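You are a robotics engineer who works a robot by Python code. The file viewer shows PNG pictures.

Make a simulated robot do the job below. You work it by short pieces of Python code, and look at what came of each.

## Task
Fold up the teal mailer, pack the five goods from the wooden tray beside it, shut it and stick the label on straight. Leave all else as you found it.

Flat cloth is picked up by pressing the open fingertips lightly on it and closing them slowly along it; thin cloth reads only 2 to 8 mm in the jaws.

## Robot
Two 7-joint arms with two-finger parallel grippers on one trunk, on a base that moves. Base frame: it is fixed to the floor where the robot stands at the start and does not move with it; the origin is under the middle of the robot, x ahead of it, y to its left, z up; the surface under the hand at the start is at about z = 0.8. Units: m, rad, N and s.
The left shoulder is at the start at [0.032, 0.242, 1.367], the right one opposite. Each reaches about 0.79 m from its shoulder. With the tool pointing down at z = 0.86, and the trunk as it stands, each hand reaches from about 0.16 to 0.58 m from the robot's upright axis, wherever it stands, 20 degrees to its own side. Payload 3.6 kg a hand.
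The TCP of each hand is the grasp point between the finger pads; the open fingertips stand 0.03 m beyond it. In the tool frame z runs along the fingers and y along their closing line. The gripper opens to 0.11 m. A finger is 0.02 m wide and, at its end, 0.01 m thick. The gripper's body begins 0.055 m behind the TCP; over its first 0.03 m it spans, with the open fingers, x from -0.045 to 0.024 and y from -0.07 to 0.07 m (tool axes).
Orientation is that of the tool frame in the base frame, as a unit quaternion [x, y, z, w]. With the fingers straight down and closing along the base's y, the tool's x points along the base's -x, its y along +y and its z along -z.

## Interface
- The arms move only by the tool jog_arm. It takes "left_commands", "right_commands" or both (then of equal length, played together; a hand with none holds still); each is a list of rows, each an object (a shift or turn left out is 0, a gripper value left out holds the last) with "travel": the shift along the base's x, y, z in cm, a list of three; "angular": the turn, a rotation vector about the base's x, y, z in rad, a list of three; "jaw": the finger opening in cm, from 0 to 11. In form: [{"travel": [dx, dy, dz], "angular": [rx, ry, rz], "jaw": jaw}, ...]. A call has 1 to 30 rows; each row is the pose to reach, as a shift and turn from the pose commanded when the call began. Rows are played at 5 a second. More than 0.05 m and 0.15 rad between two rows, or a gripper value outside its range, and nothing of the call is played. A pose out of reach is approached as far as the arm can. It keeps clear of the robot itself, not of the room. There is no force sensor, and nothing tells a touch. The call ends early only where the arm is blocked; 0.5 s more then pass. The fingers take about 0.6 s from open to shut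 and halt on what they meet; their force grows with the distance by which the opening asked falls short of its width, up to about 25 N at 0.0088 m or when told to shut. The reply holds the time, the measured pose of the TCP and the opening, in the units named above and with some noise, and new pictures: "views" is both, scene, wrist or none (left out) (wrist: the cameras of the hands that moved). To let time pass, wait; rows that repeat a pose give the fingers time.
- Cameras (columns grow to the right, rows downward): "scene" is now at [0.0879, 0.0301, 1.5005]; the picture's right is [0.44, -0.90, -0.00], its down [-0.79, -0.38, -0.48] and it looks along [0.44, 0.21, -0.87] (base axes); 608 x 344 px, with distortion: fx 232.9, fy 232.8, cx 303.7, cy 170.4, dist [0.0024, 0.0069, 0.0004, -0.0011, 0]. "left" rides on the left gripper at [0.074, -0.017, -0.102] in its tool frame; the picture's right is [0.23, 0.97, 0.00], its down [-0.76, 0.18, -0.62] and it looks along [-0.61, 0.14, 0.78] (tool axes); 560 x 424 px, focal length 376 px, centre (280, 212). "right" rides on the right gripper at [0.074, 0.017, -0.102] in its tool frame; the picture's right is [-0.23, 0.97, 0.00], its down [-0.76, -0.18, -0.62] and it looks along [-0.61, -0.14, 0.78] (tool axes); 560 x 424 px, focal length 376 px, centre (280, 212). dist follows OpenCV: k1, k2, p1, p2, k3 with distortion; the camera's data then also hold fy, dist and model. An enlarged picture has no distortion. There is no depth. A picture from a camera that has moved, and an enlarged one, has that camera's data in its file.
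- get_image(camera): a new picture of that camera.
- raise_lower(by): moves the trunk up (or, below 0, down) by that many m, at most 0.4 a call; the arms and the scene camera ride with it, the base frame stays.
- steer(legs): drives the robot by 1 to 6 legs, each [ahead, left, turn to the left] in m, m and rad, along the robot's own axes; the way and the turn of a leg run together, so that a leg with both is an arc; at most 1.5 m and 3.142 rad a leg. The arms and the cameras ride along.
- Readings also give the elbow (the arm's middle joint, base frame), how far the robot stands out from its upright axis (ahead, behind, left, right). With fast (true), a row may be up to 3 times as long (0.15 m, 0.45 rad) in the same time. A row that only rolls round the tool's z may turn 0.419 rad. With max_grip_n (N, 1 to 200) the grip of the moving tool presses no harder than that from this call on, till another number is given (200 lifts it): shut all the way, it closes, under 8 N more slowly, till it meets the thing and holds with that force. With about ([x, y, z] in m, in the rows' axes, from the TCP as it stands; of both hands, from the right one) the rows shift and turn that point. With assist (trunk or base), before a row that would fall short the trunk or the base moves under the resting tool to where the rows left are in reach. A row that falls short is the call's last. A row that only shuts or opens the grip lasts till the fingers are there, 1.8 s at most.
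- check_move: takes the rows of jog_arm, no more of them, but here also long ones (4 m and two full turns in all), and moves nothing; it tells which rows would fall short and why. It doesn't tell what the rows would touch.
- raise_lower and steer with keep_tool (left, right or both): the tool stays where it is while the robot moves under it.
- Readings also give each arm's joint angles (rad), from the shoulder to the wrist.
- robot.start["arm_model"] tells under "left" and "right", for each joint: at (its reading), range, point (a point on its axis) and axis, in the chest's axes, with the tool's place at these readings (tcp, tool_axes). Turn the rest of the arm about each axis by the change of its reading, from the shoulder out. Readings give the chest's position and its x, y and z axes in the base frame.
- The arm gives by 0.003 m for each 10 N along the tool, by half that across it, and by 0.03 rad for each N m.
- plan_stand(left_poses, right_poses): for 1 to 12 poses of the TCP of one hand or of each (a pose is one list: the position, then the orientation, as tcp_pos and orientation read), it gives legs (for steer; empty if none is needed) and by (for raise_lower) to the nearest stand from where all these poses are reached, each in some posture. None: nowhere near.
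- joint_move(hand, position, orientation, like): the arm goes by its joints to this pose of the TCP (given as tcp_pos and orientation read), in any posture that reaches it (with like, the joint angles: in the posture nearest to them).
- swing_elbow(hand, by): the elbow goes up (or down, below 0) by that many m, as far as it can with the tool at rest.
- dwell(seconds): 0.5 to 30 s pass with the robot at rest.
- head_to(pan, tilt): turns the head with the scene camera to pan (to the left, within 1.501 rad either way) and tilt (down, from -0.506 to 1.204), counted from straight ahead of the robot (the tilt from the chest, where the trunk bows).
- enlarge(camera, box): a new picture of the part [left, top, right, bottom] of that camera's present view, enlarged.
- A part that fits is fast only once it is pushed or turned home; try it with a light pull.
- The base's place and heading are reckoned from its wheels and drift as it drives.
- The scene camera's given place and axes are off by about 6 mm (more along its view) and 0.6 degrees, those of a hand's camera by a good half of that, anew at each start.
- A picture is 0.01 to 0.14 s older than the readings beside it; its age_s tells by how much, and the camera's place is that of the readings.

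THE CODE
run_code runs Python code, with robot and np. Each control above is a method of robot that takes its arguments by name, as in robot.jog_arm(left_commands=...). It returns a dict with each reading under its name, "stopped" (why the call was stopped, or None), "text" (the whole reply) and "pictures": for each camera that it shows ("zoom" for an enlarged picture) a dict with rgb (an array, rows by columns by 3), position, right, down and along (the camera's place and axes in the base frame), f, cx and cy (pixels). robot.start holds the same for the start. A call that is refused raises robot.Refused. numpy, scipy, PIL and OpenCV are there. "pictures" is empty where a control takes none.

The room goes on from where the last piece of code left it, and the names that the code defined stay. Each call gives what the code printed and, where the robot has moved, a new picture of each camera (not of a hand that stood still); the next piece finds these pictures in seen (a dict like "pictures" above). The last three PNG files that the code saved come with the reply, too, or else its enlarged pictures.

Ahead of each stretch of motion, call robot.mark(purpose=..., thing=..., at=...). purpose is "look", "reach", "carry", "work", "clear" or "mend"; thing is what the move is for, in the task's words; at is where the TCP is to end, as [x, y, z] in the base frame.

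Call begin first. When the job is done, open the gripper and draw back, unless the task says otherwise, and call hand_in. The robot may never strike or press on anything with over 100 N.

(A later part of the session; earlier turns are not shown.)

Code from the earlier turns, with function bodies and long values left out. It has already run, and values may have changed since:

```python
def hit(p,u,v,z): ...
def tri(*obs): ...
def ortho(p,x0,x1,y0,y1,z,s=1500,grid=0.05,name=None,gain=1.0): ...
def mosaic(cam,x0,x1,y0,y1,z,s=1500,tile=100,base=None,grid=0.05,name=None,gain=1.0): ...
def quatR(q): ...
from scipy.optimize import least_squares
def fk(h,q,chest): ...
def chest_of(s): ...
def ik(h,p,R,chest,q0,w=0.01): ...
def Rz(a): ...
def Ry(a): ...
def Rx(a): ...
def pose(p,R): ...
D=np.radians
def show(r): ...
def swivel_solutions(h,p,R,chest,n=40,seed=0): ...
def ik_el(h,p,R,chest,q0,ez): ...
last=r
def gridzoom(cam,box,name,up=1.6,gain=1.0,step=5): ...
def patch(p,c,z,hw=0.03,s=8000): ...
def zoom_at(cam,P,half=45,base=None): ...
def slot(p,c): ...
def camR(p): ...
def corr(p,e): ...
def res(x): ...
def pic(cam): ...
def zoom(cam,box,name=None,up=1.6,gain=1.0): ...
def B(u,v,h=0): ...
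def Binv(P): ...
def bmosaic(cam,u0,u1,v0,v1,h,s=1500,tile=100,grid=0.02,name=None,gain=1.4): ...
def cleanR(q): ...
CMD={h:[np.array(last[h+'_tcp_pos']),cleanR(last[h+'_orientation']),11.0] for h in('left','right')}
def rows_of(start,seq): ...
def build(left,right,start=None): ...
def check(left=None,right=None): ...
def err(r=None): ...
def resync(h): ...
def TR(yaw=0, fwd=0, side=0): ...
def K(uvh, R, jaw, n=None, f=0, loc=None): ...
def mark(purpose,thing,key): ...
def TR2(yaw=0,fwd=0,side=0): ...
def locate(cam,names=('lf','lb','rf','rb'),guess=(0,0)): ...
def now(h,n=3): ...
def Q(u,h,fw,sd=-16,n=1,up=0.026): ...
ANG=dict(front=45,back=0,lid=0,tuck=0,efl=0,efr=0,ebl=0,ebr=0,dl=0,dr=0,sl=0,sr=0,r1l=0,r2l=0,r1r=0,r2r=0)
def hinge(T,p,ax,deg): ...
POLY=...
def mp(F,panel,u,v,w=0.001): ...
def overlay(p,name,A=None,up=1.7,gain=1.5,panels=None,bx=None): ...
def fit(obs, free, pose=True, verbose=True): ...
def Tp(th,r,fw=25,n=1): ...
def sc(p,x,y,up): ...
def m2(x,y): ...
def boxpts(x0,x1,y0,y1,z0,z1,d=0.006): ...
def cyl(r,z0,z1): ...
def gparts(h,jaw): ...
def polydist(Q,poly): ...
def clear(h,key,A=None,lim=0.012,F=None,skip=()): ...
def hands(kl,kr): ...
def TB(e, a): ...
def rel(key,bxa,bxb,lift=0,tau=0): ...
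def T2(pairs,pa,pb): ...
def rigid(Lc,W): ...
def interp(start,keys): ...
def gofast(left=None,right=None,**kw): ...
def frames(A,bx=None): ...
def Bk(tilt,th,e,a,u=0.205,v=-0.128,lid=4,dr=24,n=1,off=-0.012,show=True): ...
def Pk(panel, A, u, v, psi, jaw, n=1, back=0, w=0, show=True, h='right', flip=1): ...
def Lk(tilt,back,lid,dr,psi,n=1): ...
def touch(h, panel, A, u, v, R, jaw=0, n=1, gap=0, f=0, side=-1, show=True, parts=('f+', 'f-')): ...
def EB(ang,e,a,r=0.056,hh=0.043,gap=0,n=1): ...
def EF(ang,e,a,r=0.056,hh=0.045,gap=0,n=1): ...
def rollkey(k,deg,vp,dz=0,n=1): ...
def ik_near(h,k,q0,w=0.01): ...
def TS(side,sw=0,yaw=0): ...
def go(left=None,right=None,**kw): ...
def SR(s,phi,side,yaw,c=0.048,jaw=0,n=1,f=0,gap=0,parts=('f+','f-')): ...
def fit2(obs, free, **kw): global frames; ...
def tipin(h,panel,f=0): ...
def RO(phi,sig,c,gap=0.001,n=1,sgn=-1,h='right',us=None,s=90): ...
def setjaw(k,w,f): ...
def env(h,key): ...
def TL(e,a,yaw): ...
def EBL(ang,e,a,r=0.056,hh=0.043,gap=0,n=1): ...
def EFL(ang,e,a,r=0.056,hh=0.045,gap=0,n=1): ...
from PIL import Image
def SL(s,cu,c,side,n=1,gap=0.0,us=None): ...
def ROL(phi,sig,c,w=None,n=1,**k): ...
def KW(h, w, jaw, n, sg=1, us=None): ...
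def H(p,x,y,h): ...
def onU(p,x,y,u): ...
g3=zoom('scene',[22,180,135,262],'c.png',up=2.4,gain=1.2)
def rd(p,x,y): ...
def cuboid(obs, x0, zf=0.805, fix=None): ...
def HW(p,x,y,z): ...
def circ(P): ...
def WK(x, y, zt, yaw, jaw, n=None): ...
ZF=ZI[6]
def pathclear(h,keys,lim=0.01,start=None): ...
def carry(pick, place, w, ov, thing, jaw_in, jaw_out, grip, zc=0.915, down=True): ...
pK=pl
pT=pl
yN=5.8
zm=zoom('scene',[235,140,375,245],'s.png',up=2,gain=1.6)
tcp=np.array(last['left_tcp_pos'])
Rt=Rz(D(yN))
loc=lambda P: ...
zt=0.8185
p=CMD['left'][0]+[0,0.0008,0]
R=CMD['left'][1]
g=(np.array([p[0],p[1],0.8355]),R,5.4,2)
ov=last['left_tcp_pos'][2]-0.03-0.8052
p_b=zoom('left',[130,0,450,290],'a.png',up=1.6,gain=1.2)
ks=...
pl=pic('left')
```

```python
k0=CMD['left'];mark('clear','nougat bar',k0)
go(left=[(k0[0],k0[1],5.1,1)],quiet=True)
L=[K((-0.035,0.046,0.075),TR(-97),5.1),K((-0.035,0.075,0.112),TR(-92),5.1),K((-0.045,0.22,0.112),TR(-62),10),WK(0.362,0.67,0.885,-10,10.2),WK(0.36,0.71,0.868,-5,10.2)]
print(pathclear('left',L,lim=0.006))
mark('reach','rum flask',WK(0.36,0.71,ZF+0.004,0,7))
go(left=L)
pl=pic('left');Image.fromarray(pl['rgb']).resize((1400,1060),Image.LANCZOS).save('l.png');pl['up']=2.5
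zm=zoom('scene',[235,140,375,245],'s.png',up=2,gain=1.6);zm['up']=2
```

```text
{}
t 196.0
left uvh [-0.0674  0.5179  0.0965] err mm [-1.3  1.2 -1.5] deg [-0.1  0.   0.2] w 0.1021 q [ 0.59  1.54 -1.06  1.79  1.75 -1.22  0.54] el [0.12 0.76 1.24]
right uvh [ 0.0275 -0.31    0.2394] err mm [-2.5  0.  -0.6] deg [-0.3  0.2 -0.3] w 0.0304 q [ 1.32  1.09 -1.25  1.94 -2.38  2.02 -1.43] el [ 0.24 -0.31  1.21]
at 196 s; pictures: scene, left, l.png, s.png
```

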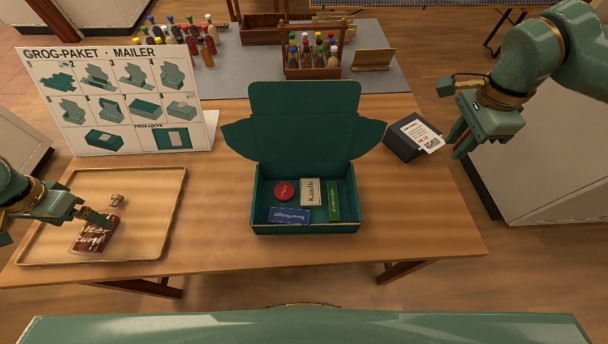

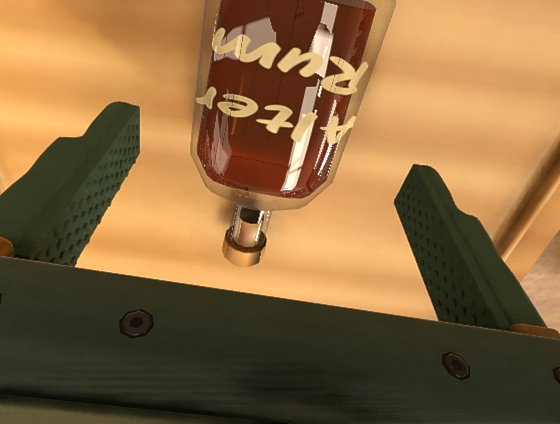

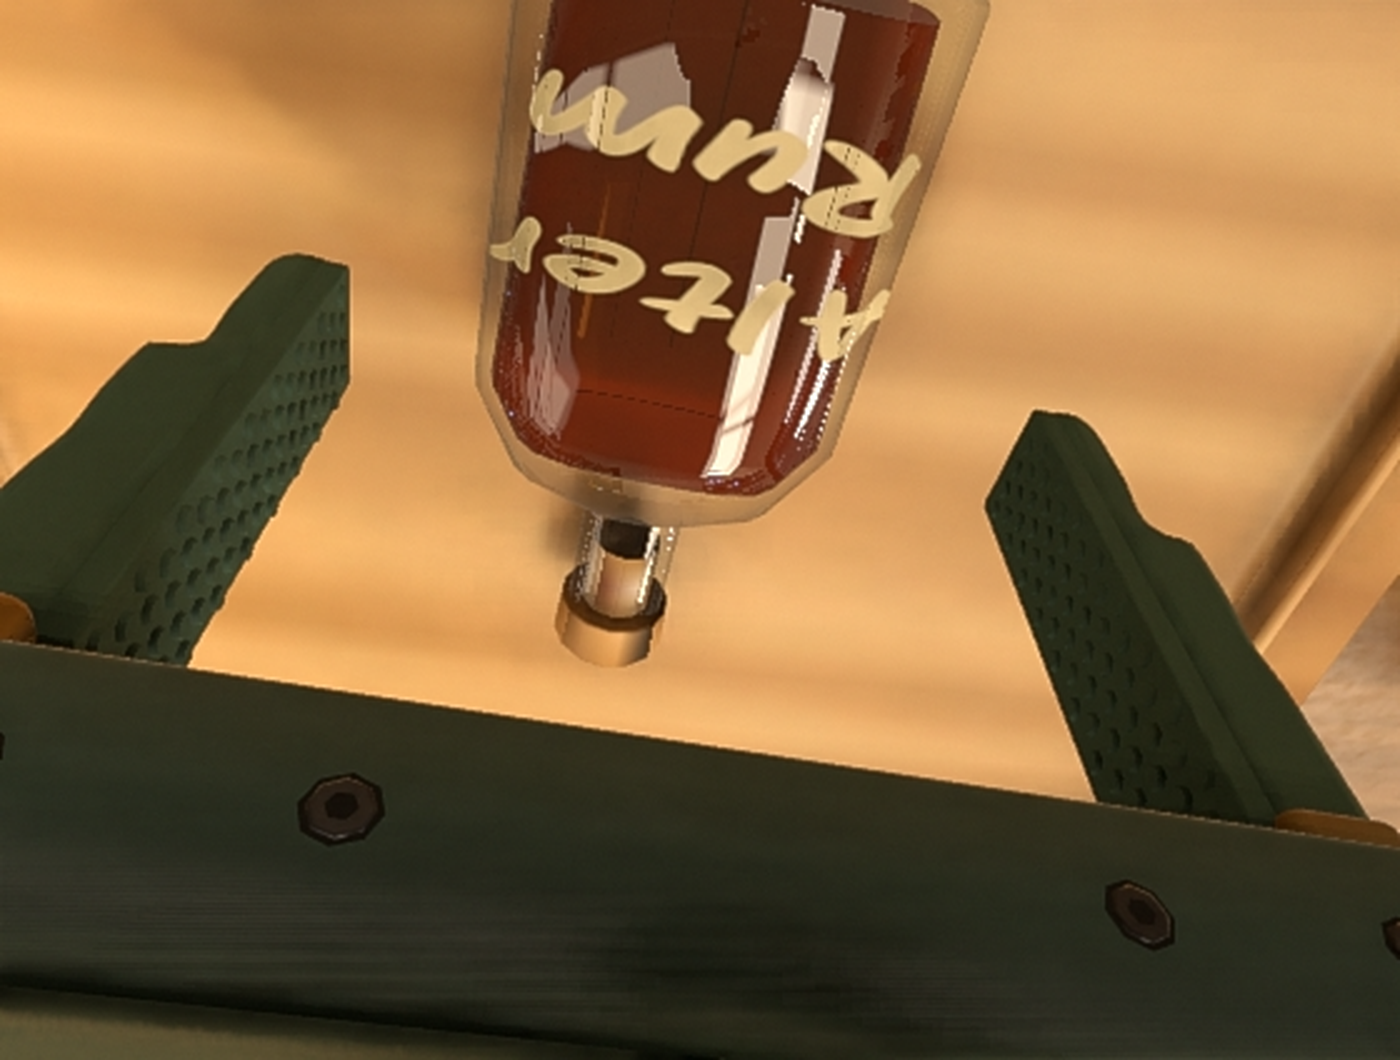

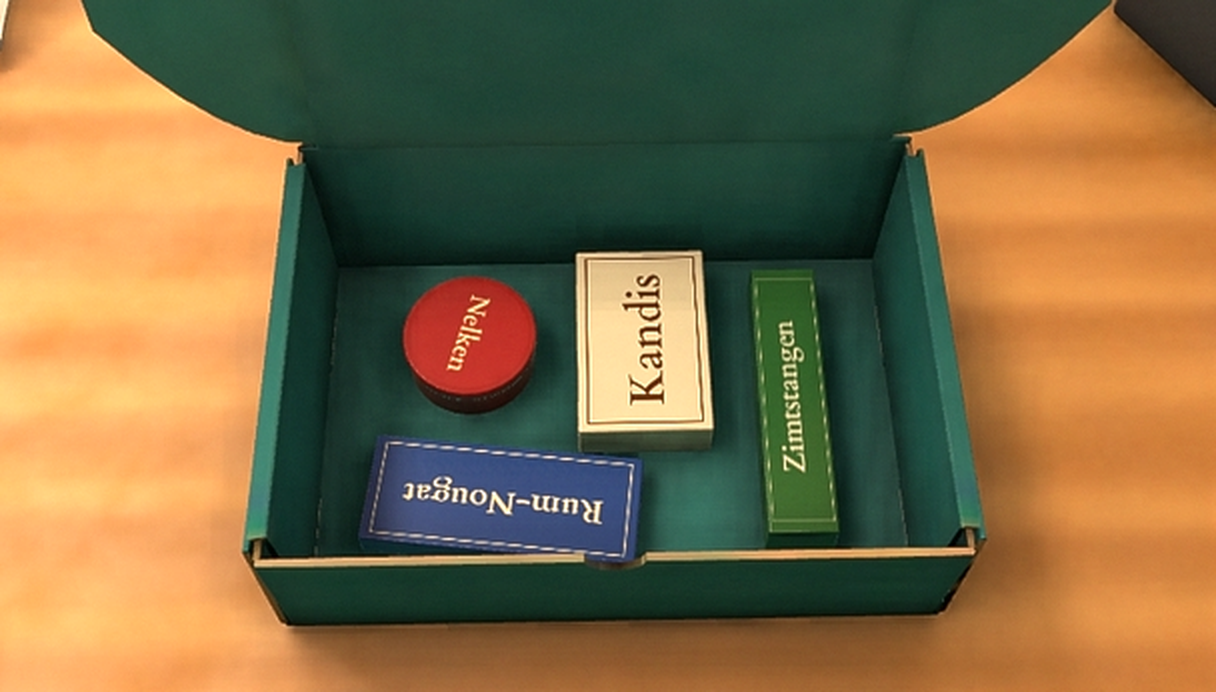

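```python
sil=[(pl,(513,0),(476,385)),(pl,(988,15),(832,457)),(g3,(985,760),(1145,440)),(g3,(625,715),(815,380)),(pK,(310,0),(348,360)),(pT,(1035,0),(975,180)),(pT,(1400,50),(1280,245))]
def f(x):
    yc,yaw,a,b,zc=x;r=[];ax=Rz(yaw)
    for p,q1,q2 in sil:
        for q in(q1,q2):
            d=ax.T@rd(p,*q);o=ax.T@(np.array(p['position'])-[0.35,yc,zc]);n=np.array([d[2],-d[1]]);n/=np.linalg.norm(n)
            r.append((abs(n@o[1:])-np.hypot(a*n[0],b*n[1]))*1000)
    return np.r_[r,(zc-b-0.805)*1000]
s=least_squares(f,[0.71,-0.08,0.038,0.018,0.823]);print(s.x.round(4),np.degrees(s.x[1]),s.fun.round(1));FL=s.x
zc=FL[4];print('cap',HW(pl,611,625,zc),HW(g3,1100,180,zc),'base',HW(g3,800,745,zc),HW(pl,988,15,zc),'shoulder',HW(pl,476,385,zc),HW(pl,832,457,zc))
```

```text
[ 0.7084 -0.0691  0.0384  0.0234  0.8265] -3.9611298644014803 [-2.8 -1.5 -0.8 -0.3  2.2  2.2 -0.4  0.7 -0.1 -1.2  0.6  0.6  2.4  0.4 -1.8]
cap [0.4495 0.7014 0.8265] [0.4469 0.7026 0.8265] base [0.3002 0.7111 0.8265] [0.307  0.7497 0.8265] shoulder [0.386  0.6688 0.8265] [0.3929 0.7443 0.8265]
at 196 s; pictures: none, as the robot has not moved
```

```python
g=WK(0.356,0.708,0.809,-4,9.8)
go(left=[(g[0]+[0,0,0.015],g[1],9.8,1),(g[0],g[1],9.8,1)],quiet=True)
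go(left=[(g[0],g[1],0,1)]);ov=last['left_tcp_pos'][2]-0.03-0.805;print('ov',ov)
p_a=zoom('left',[100,0,480,330],'a.png',up=1.6,gain=1.2);p_a['up']=1.6
assert 0.068<last['left_gripper_width']<0.082
mark('carry','rum flask',K((0.014,0.012,0.028),TR(),0))
go(left=[(g[0]+[0,0,0.012],g[1],0,1),(g[0]+[0.001,-0.003,0.028],g[1],0,1)])
p_b=zoom('left',[100,0,480,330],'b.png',up=1.6,gain=1.2);p_b['up']=1.6
```

```text
t 197.8
left uvh [-0.069   0.5147  0.0355] err mm [ 1.2 -0.  -3.5] deg [-0.1  0.   0.1] w 0.0729 q [ 0.53  1.42 -1.1   1.66  1.64 -1.11  0.52] el [0.13 0.75 1.2 ]
right uvh [ 0.0273 -0.31    0.2394] err mm [-2.7 -0.  -0.6] deg [-0.2 -0.  -0.3] w 0.0304 q [ 1.32  1.09 -1.25  1.94 -2.38  2.02 -1.43] el [ 0.24 -0.31  1.21]
ov 0.0004999999999999449
t 198.7
left uvh [-0.0679  0.5119  0.064 ] err mm [ 1.3  0.2 -3. ] deg [-0.1  0.1  0.1] w 0.0729 q [ 0.55  1.48 -1.07  1.74  1.68 -1.17  0.56] el [0.12 0.75 1.22]
right uvh [ 0.0276 -0.3097  0.2394] err mm [-2.4  0.3 -0.6] deg [-0.3  0.2 -0.3] w 0.0304 q [ 1.32  1.09 -1.25  1.94 -2.38  2.02 -1.43] el [ 0.24 -0.31  1.21]
at 199 s; pictures: scene, left, a.png, b.png
```

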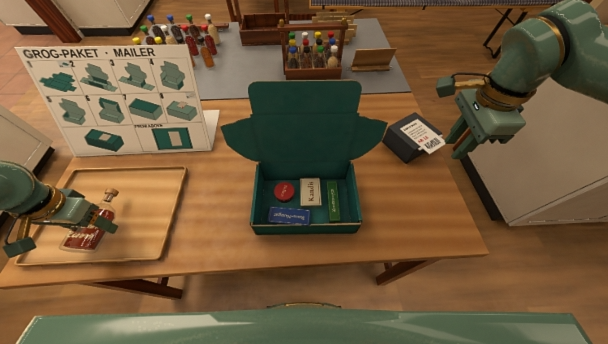

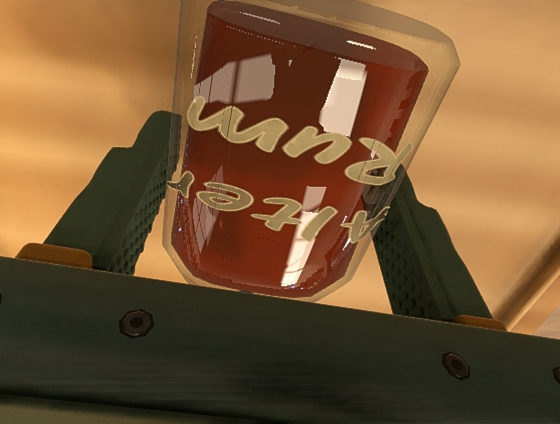

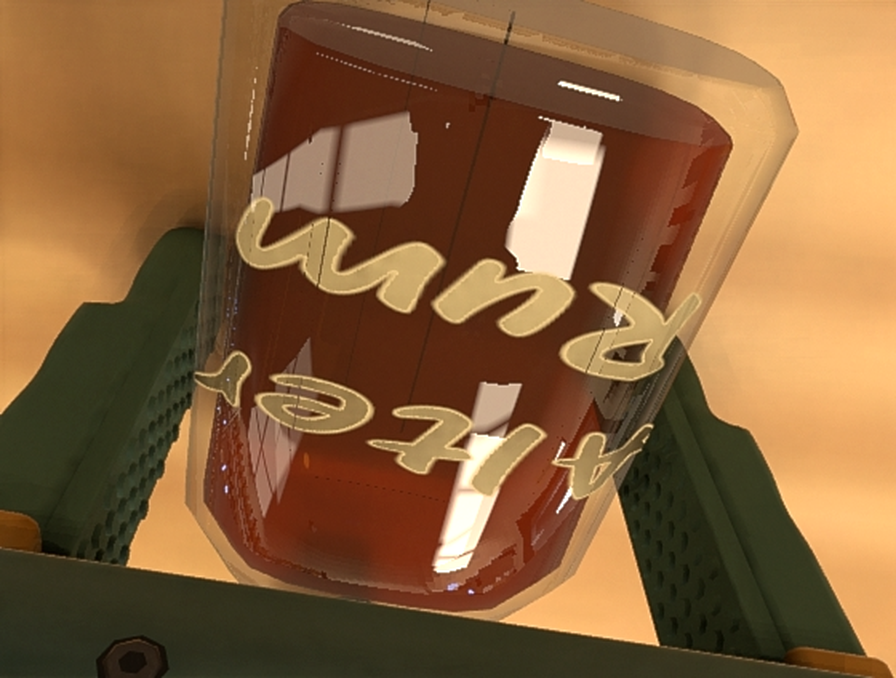

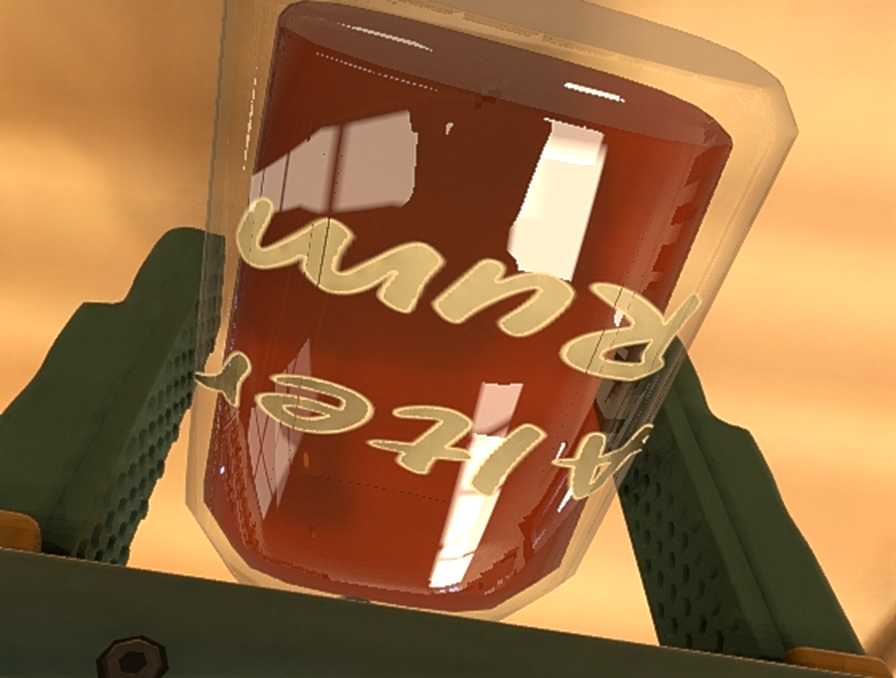

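```python
ks=[WK(0.37,0.60,0.842,-28,0),WK(0.39,0.52,0.852,-55,0),WK(0.41,0.455,0.906,-72,0),K((0.0,0.15,0.110),TR(-90),0),K((0.012,0.03,0.108),TR(-90),0),K((0.015,0.012,0.085),TR(-90),0,1),K((0.015,0.012,0.04),TR(-90),0,2),K((0.015,0.012,0.0245),TR(-90),0,3)]
S=interp(CMD['left'],ks);print(pathclear('left',[(k[0],k[1],7.3,k[3]) for k in ks],lim=0.012,start=[CMD['left'][0],CMD['left'][1],7.3]))
for k in S:
    print(Binv(k[0]+k[1]@[-0.10,0,0.025]).round(3),Binv(k[0]+k[1]@[0.055,0,0.03]).round(3))
check(left=ks)
```

```text
{'body:lid': 8}
[0.033 0.455 0.044] [-0.119  0.489  0.039]
[0.033 0.407 0.045] [-0.113  0.461  0.04 ]
[0.031 0.359 0.047] [-0.105  0.433  0.042]
[0.03  0.329 0.049] [-0.097  0.418  0.044]
[0.027 0.3   0.052] [-0.088  0.403  0.047]
[0.024 0.271 0.054] [-0.079  0.388  0.049]
[0.019 0.244 0.057] [-0.069  0.372  0.052]
[0.017 0.217 0.075] [-0.058  0.353  0.07 ]
[0.015 0.191 0.093] [-0.046  0.334  0.088]
[0.012 0.166 0.111] [-0.035  0.314  0.106]
[0.008 0.126 0.112] [-0.023  0.278  0.107]
[0.004 0.088 0.114] [-0.012  0.242  0.109]
[0.    0.05  0.115] [0.    0.205 0.11 ]
[0.004 0.01  0.114] [0.004 0.165 0.109]
[ 0.008 -0.03   0.114] [0.008 0.125 0.109]
[ 0.012 -0.07   0.113] [0.012 0.085 0.108]
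[ 0.015 -0.088  0.09 ] [0.015 0.067 0.085]
[ 0.015 -0.088  0.067] [0.015 0.067 0.062]
[ 0.015 -0.088  0.045] [0.015 0.067 0.04 ]
[ 0.015 -0.088  0.04 ] [0.015 0.067 0.035]
[ 0.015 -0.088  0.035] [0.015 0.067 0.03 ]
[ 0.015 -0.088  0.029] [0.015 0.067 0.024]
22 rows; every row is in reach
at 199 s; pictures: scene
```

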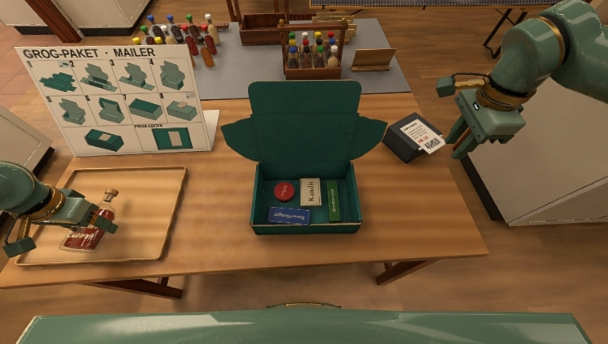

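```python
go(left=ks)
pl=pic('left');overlay(pl,'l.png',up=2,gain=1.6)
zm=zoom('scene',[235,140,375,245],'s.png',up=2,gain=1.6);zm['up']=2
```

```text
t 203.3
left uvh [0.0177 0.0115 0.0562] err mm [ 2.7 -0.5  1.7] deg [0.2 0.3 0. ] w 0.073 q [ 0.96  0.18 -1.34  1.47  1.5  -1.92  0.27] el [0.33 0.47 1.07]
right uvh [ 0.0272 -0.3104  0.2393] err mm [-2.8 -0.4 -0.7] deg [-0.2 -0.  -0.3] w 0.0304 q [ 1.32  1.09 -1.25  1.94 -2.38  2.02 -1.43] el [ 0.24 -0.31  1.21]
at 203 s; pictures: scene, left, l.png, s.png
```

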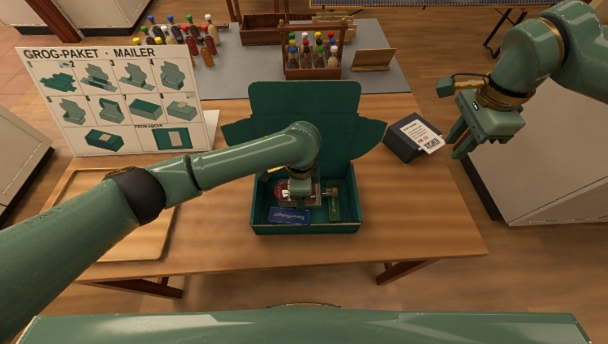

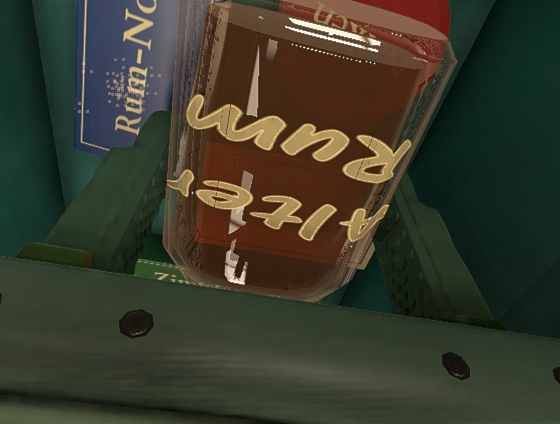

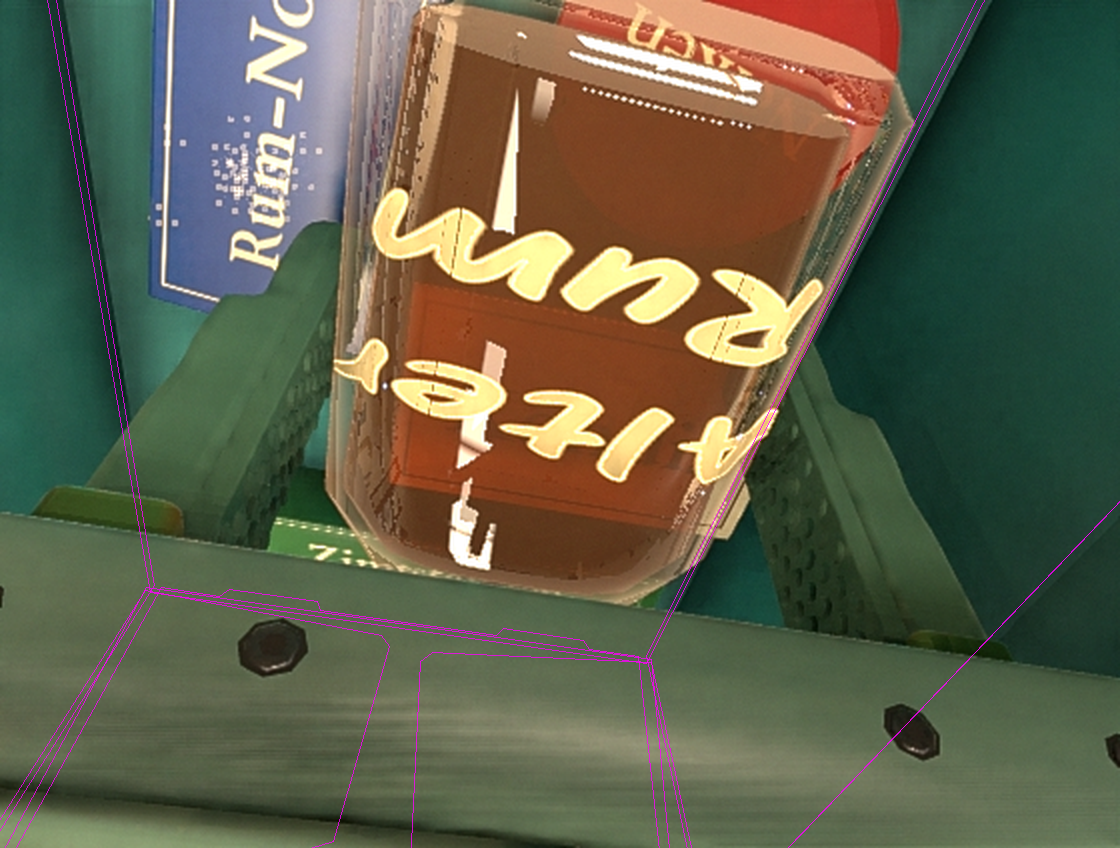

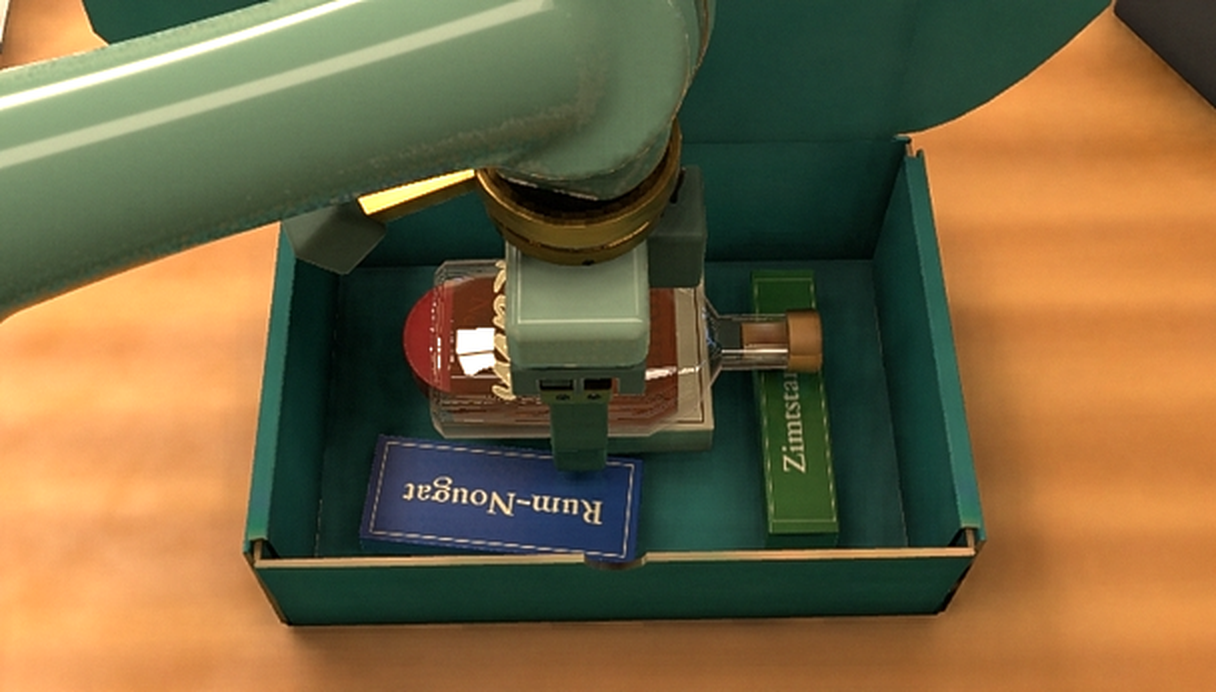

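```python
def DP(h,dl,jaw,n=1,back=0,A=None,psi=20,show=False,uv=(0.281,0.160)):
    nm='dl' if h=='left' else 'dr';A2=dict(A or {});A2[nm]=dl
    return Pk(nm,A2,uv[0],uv[1] if h=='left' else -uv[1],(-90-psi) if h=='left' else (-90+psi),jaw,n,back=back,show=show,h=h,flip=1)
for h in('left','right'):
    for dl in(0,30,60,100):DP(h,dl,0.3,show=True)
    DP(h,100,3,show=True);DP(h,0,3,back=0.04,show=True)
Lp=[K((0.013,0.012,0.10),TR(-90),8.6),K((0.010,0.10,0.19),TR(-90,0,-8),3),K((0.03,0.178,0.262),TR(-90,0,-18),3),DP('left',0,3,None,back=0.04)]
Rp_=[K((0.07,-0.23,0.25),TR(-90,0,12),3),DP('right',0,3,None,back=0.04)]
print(pathclear('left',Lp),pathclear('right',Rp_),env('left',Lp[-1]))
tw=lambda h:[DP(h,0,3,2)]+[DP(h,d,0,1) for d in(0,20,40,60,80,100)]
check(left=Lp+tw('left'));check(right=Rp_+tw('right'))
print(hands(DP('left',100,0.3),DP('right',100,0.3)))
```

```text
[0.104 0.16  0.199] [-0.11 -0.34 -0.93] {} hands 362
[0.084 0.154 0.202] [ 0.06 -0.3  -0.95] {} hands 335
[0.068 0.139 0.204] [ 0.18 -0.17 -0.97] {} hands 293
[0.063 0.11  0.204] [ 0.22  0.06 -0.97] {} hands 239
[0.063 0.11  0.204] [ 0.22  0.06 -0.97] {} hands 239
[0.109 0.174 0.236] [-0.11 -0.34 -0.93] {} hands 376
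[ 0.104 -0.16   0.199] [-0.12  0.34 -0.93] {} hands 120
[ 0.084 -0.154  0.202] [ 0.05  0.3  -0.95] {} hands 84
[ 0.068 -0.139  0.204] [ 0.18  0.17 -0.97] {} hands 44
[ 0.063 -0.11   0.204] [ 0.22 -0.06 -0.97] {} hands 1
[ 0.063 -0.11   0.204] [ 0.22 -0.06 -0.97] {} hands 1
[ 0.109 -0.174  0.236] [-0.12  0.34 -0.93] {} hands 138
{} {} (262, 5)
28 rows; every row is in reach
23 rows; every row is in reach
57
at 203 s; pictures: scene
```

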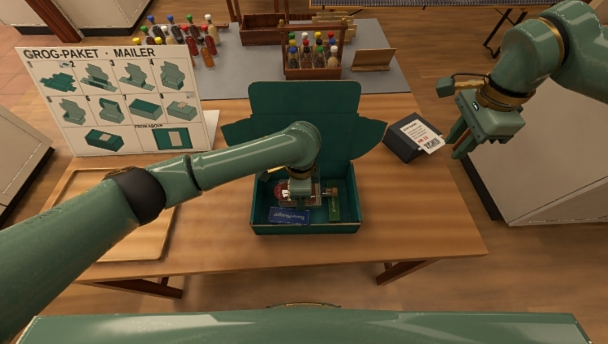

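```python
k0=CMD['left'];mark('clear','rum flask',k0)
go(left=[(k0[0]+[0,0,-0.0015],k0[1],0,1),(k0[0]+[0,0,-0.0015],k0[1],8.6,1)],quiet=True)
mark('reach','teal mailer dust flaps',DP('left',0,3))
go(left=Lp,right=[(CMD['right'][0],CMD['right'][1],3,3),(Rp_[0][0],Rp_[0][1],3,4),(Rp_[1][0],Rp_[1][1],3,3)])
zm=zoom('scene',[195,60,415,245],None);overlay(zm,'s.png',up=2.3,gain=1.6)
pl=pic('left');overlay(pl,'l.png',up=2,gain=1.6);pr=pic('right');overlay(pr,'r.png',up=2,gain=1.6)
```

```text
t 207.0
left uvh [0.1127 0.1837 0.2655] err mm [ 0.3 -0.2  1. ] deg [-0.1  0.  -0.2] w 0.0307 q [ 1.23  0.63 -0.96  1.5   2.26 -2.13 -0.02] el [0.33 0.61 1.17]
right uvh [ 0.1099 -0.1823  0.2642] err mm [-2.5  1.7 -0.3] deg [ 0.1  0.2 -0. ] w 0.0304 q [ 1.35  0.68 -1.14  1.48 -2.14  1.98 -1.44] el [ 0.33 -0.22  1.19]
at 207 s; pictures: scene, right, left, s.png, l.png, r.png
```

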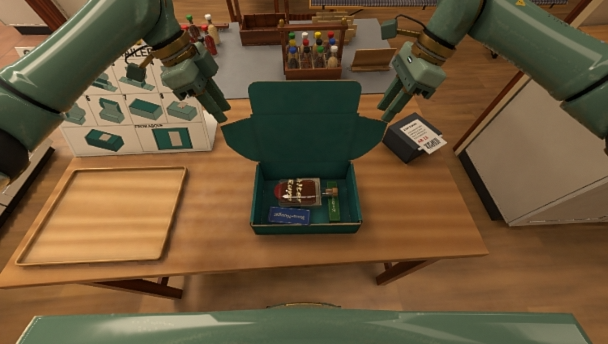

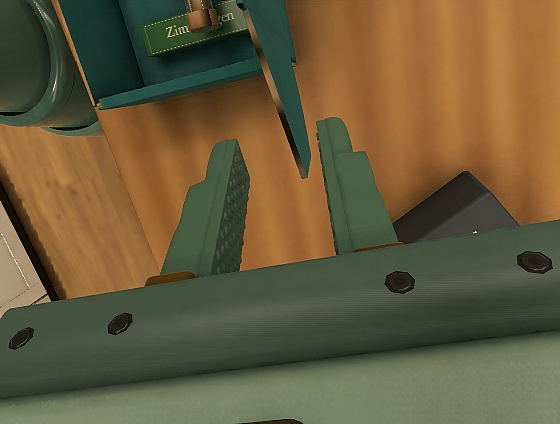

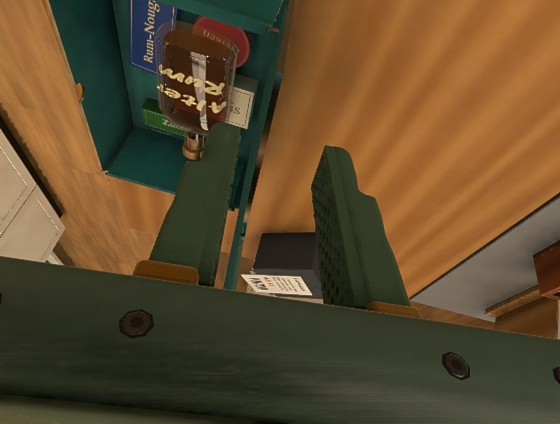

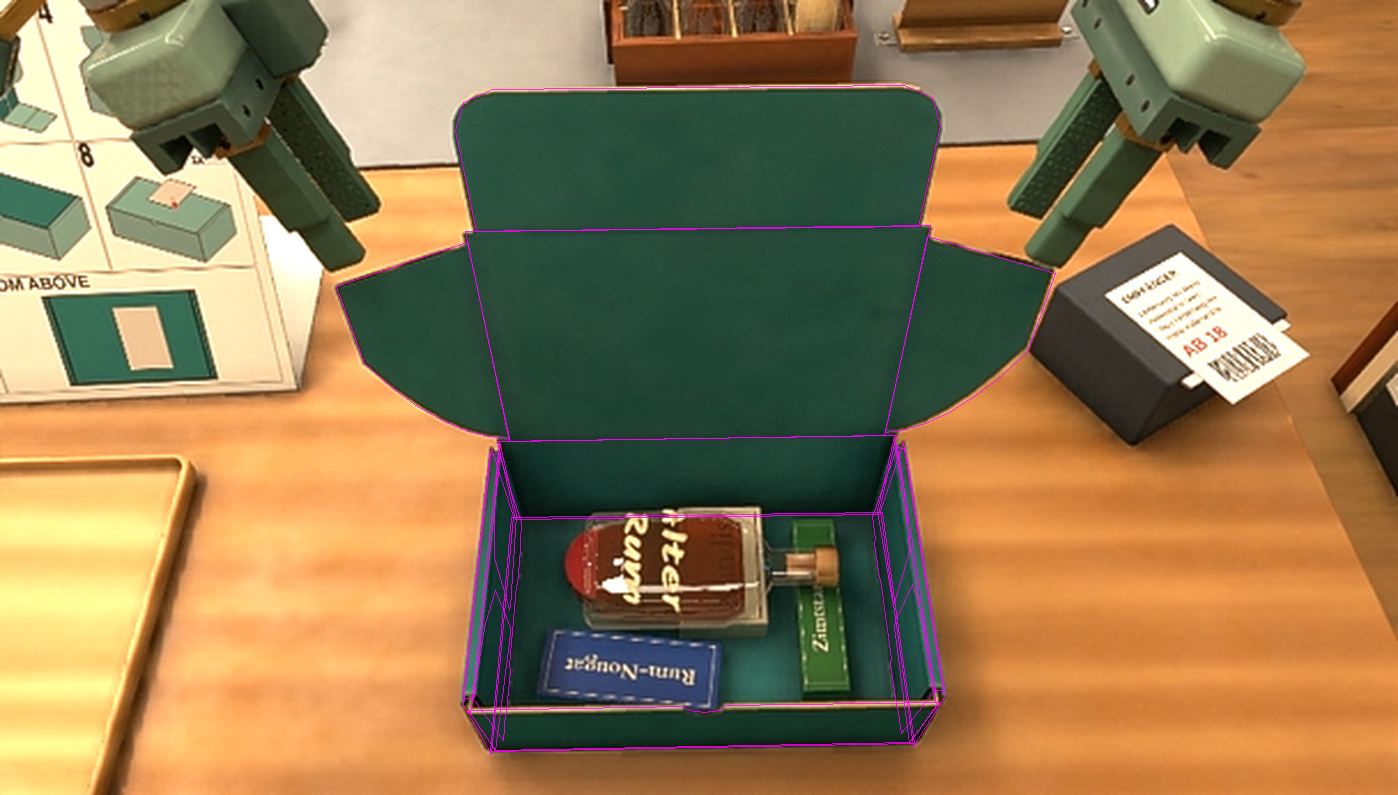

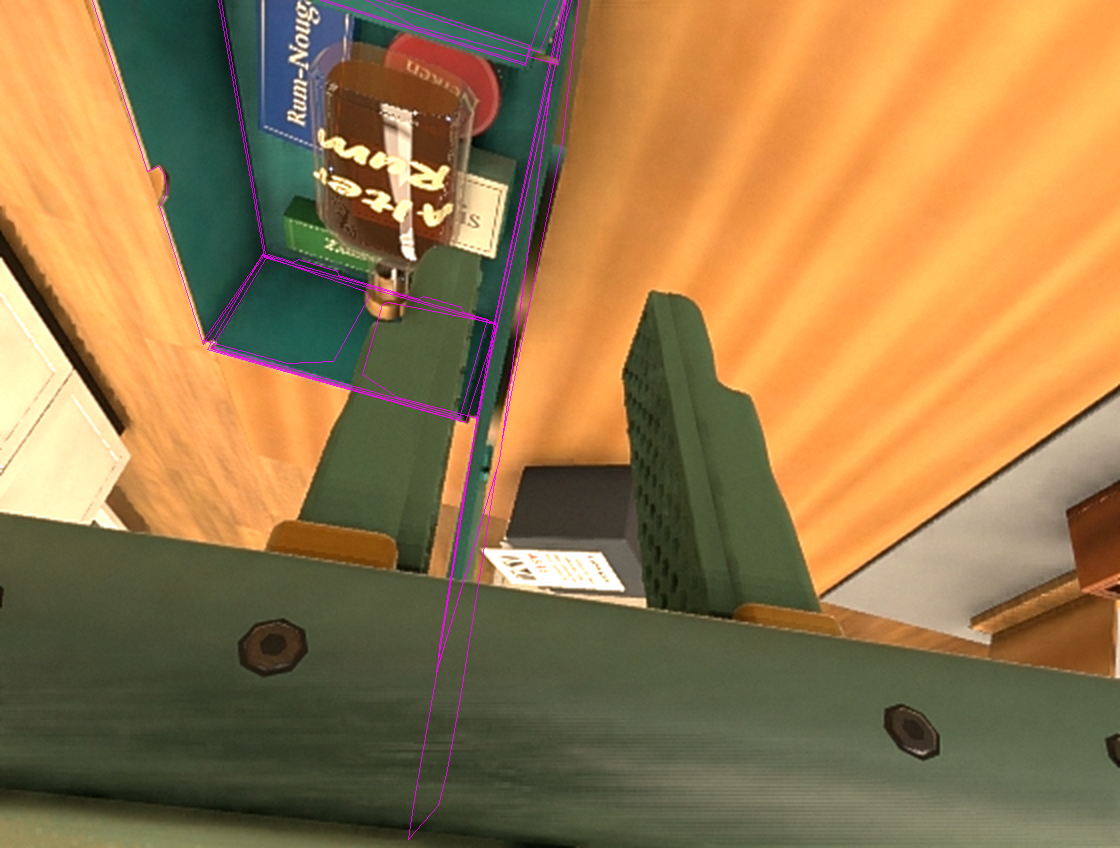

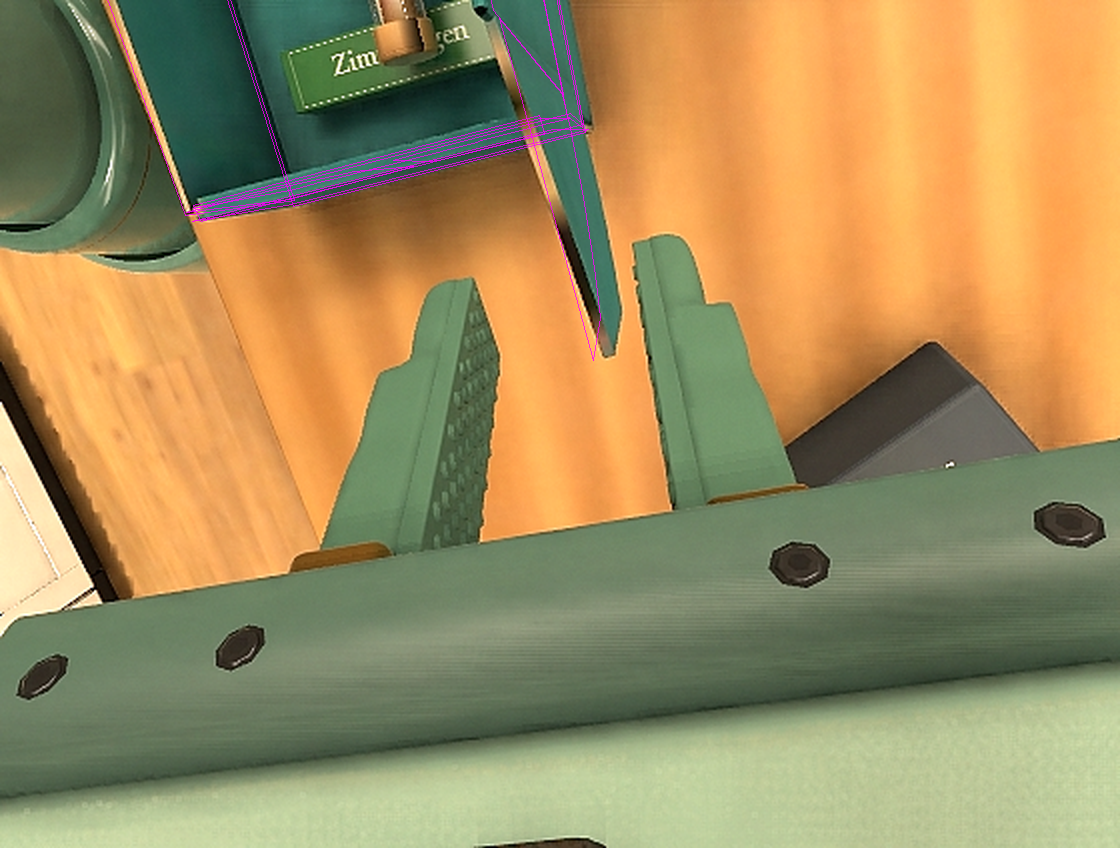

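```python
ANG['dr']=-2.5
Ab=dict(lid=-2.5)
tw=lambda h:[DP(h,ANG['dl' if h=='left' else 'dr'],2.4,2),DP(h,0,0.42,1,A=dict(lid=-1))]+[DP(h,d,0.42,2,A=Ab) for d in(15,30,45,60,75,90,102)]
mark('work','teal mailer dust flaps',tw('left')[-1])
go(left=tw('left'),right=tw('right'))
ANG.update(dl=98,dr=98)
zm=zoom('scene',[195,60,415,245],None);overlay(zm,'s.png',up=2.3,gain=1.6)
pl=pic('left');overlay(pl,'l.png',up=2,gain=1.6);pr=pic('right');overlay(pr,'r.png',up=2,gain=1.6)
```

```text
t 210.9
left uvh [0.0627 0.1057 0.2338] err mm [ 1.2 -1.2 -0.5] deg [0.3 0.  0.5] w 0.005 q [ 1.44  0.49 -1.43  1.86  1.9  -2.09  2.27] el [0.37 0.56 1.2 ]
right uvh [ 0.0591 -0.1081  0.2319] err mm [-2.4 -1.2 -2.4] deg [-0.  -0.1 -0.3] w 0.0048 q [ 1.46  0.52 -1.46  1.88 -2.62  2.03  0.85] el [ 0.36 -0.17  1.2 ]
at 211 s; pictures: scene, right, left, s.png, l.png, r.png
```

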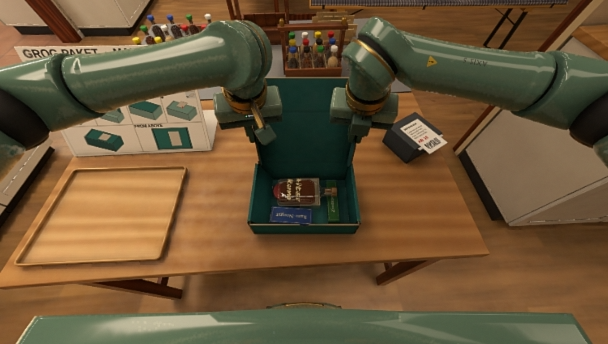

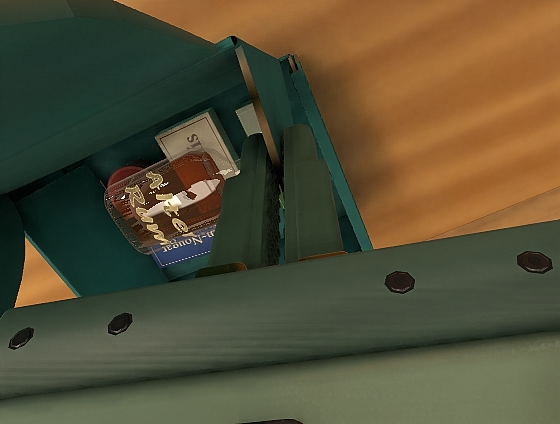

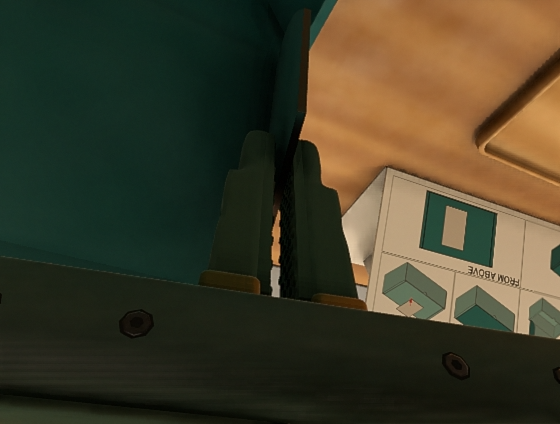

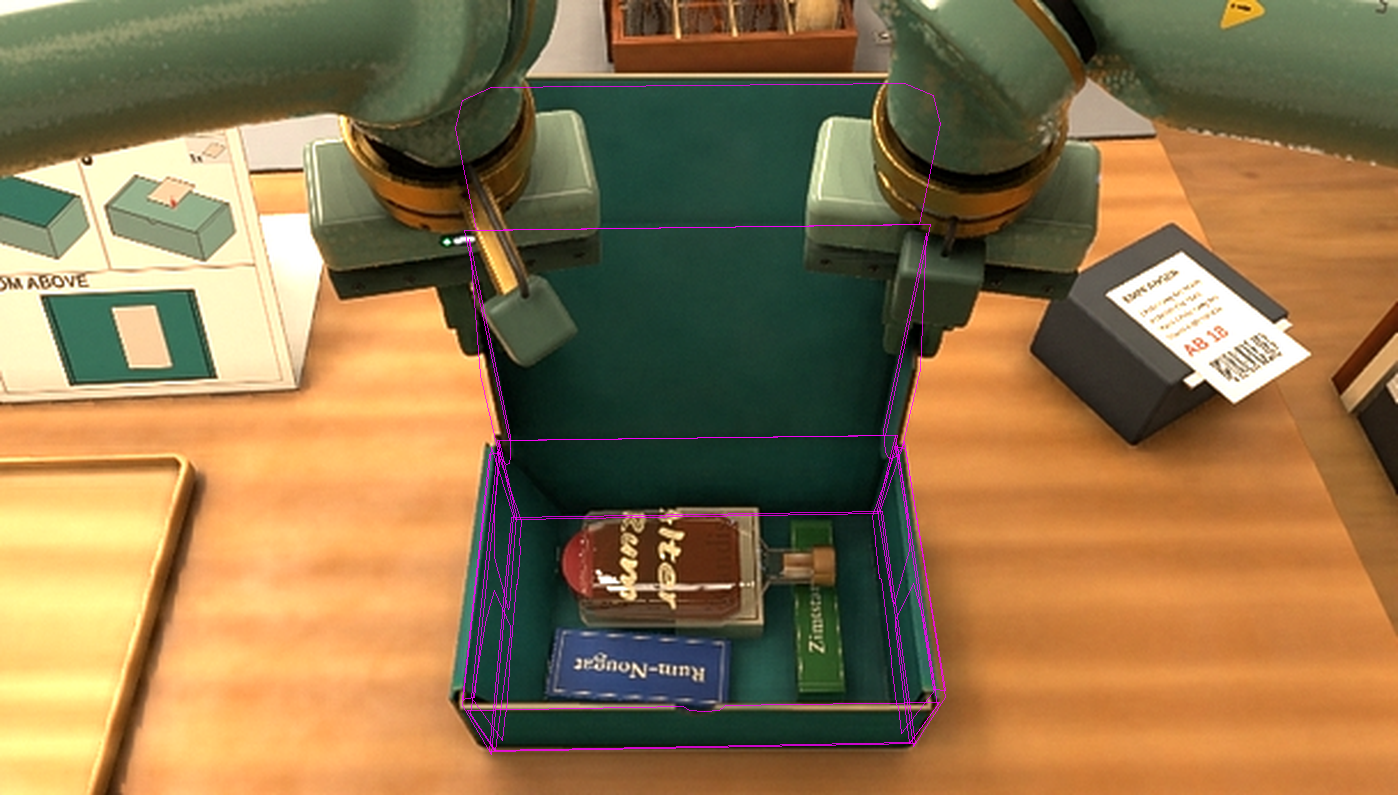

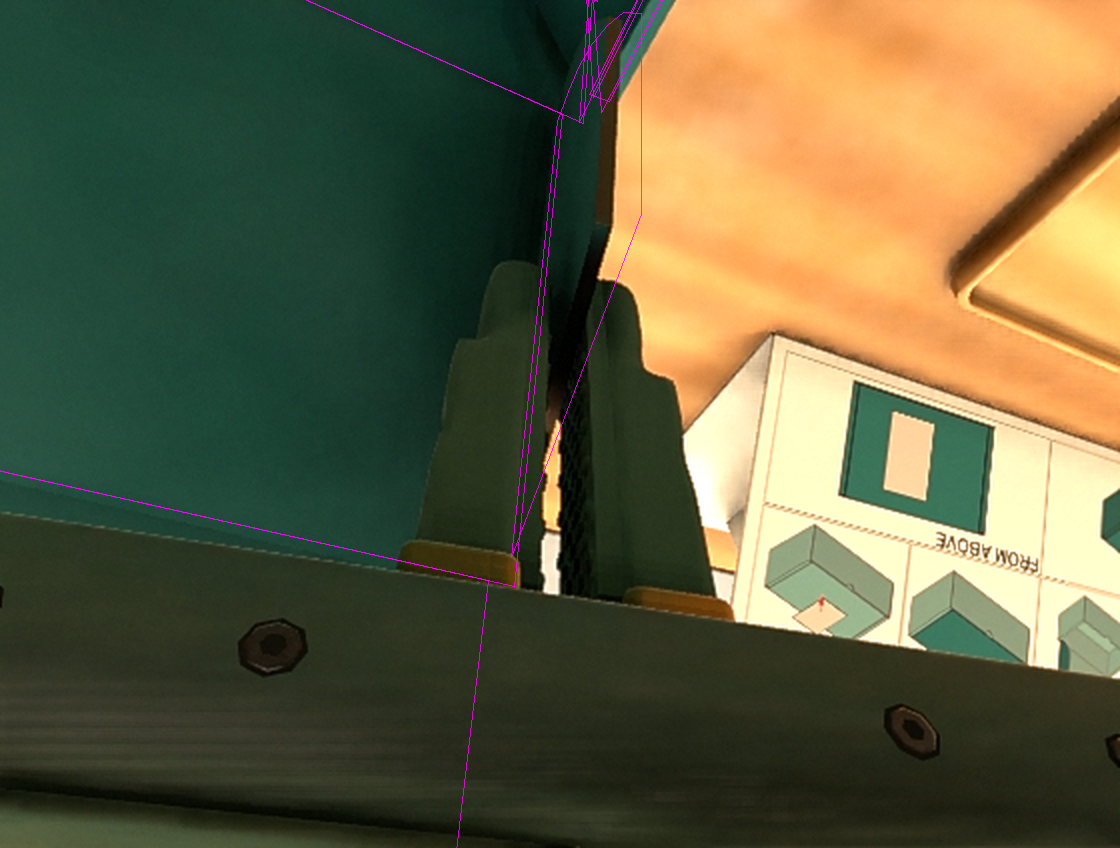

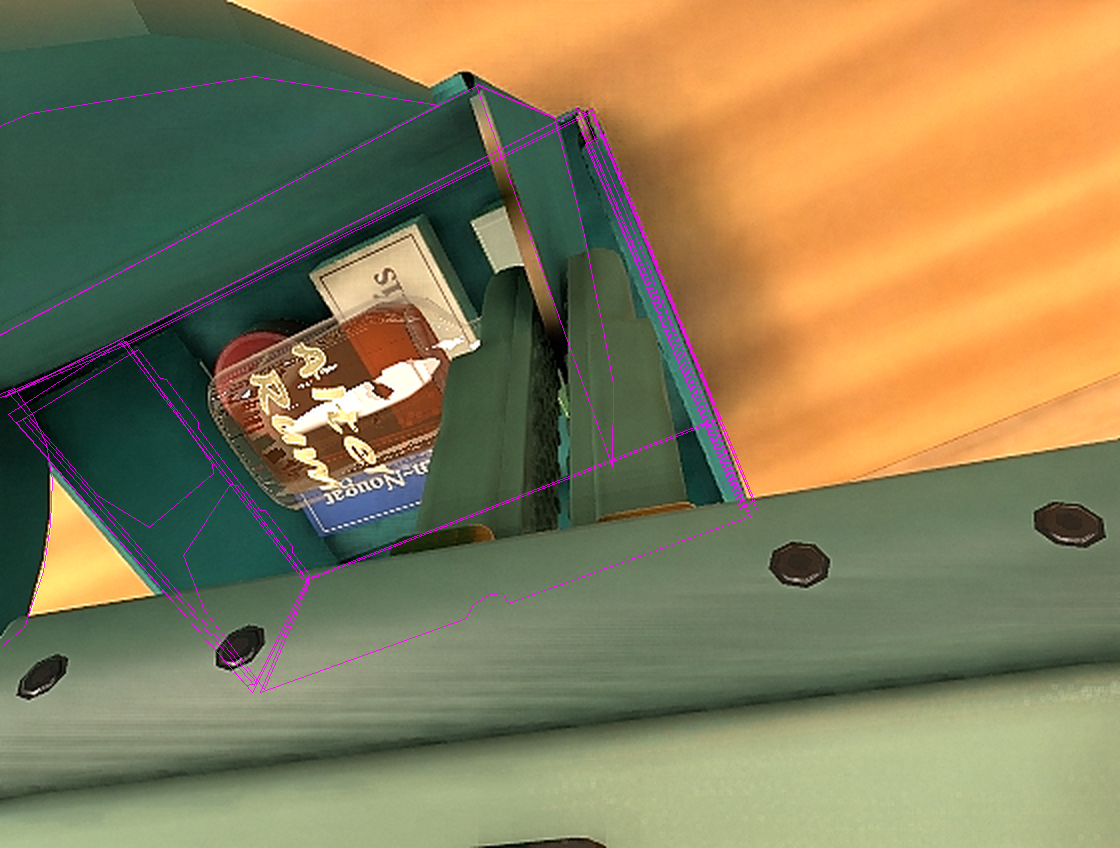

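```python
z1=zoom('scene',[235,155,325,240],'a.png',up=2.4,gain=2.2);z1['up']=2.4
z2=zoom('scene',[295,155,385,240],'b.png',up=2.4,gain=2.2);z2['up']=2.4
z3=zoom('right',[0,150,200,310],'c.png',up=2.2,gain=2.6);z3['up']=2.2
print(POLY['ebl'],POLY['efl'],POLY['back'])
```

```text
[(0.0845, 0.1255), (0.0845, 0.199), (0.088, 0.2027), (0.1465, 0.2027), (0.1587, 0.178), (0.1625, 0.1255)] [(-0.0845, 0.1255), (-0.0845, 0.199), (-0.088, 0.2027), (-0.1465, 0.2027), (-0.1587, 0.178), (-0.1625, 0.1255)] [(0.0815, -0.1255), (0.164, -0.1255), (0.164, 0.1255), (0.0815, 0.1255)]
at 211 s; pictures: a.png, b.png, c.png
```

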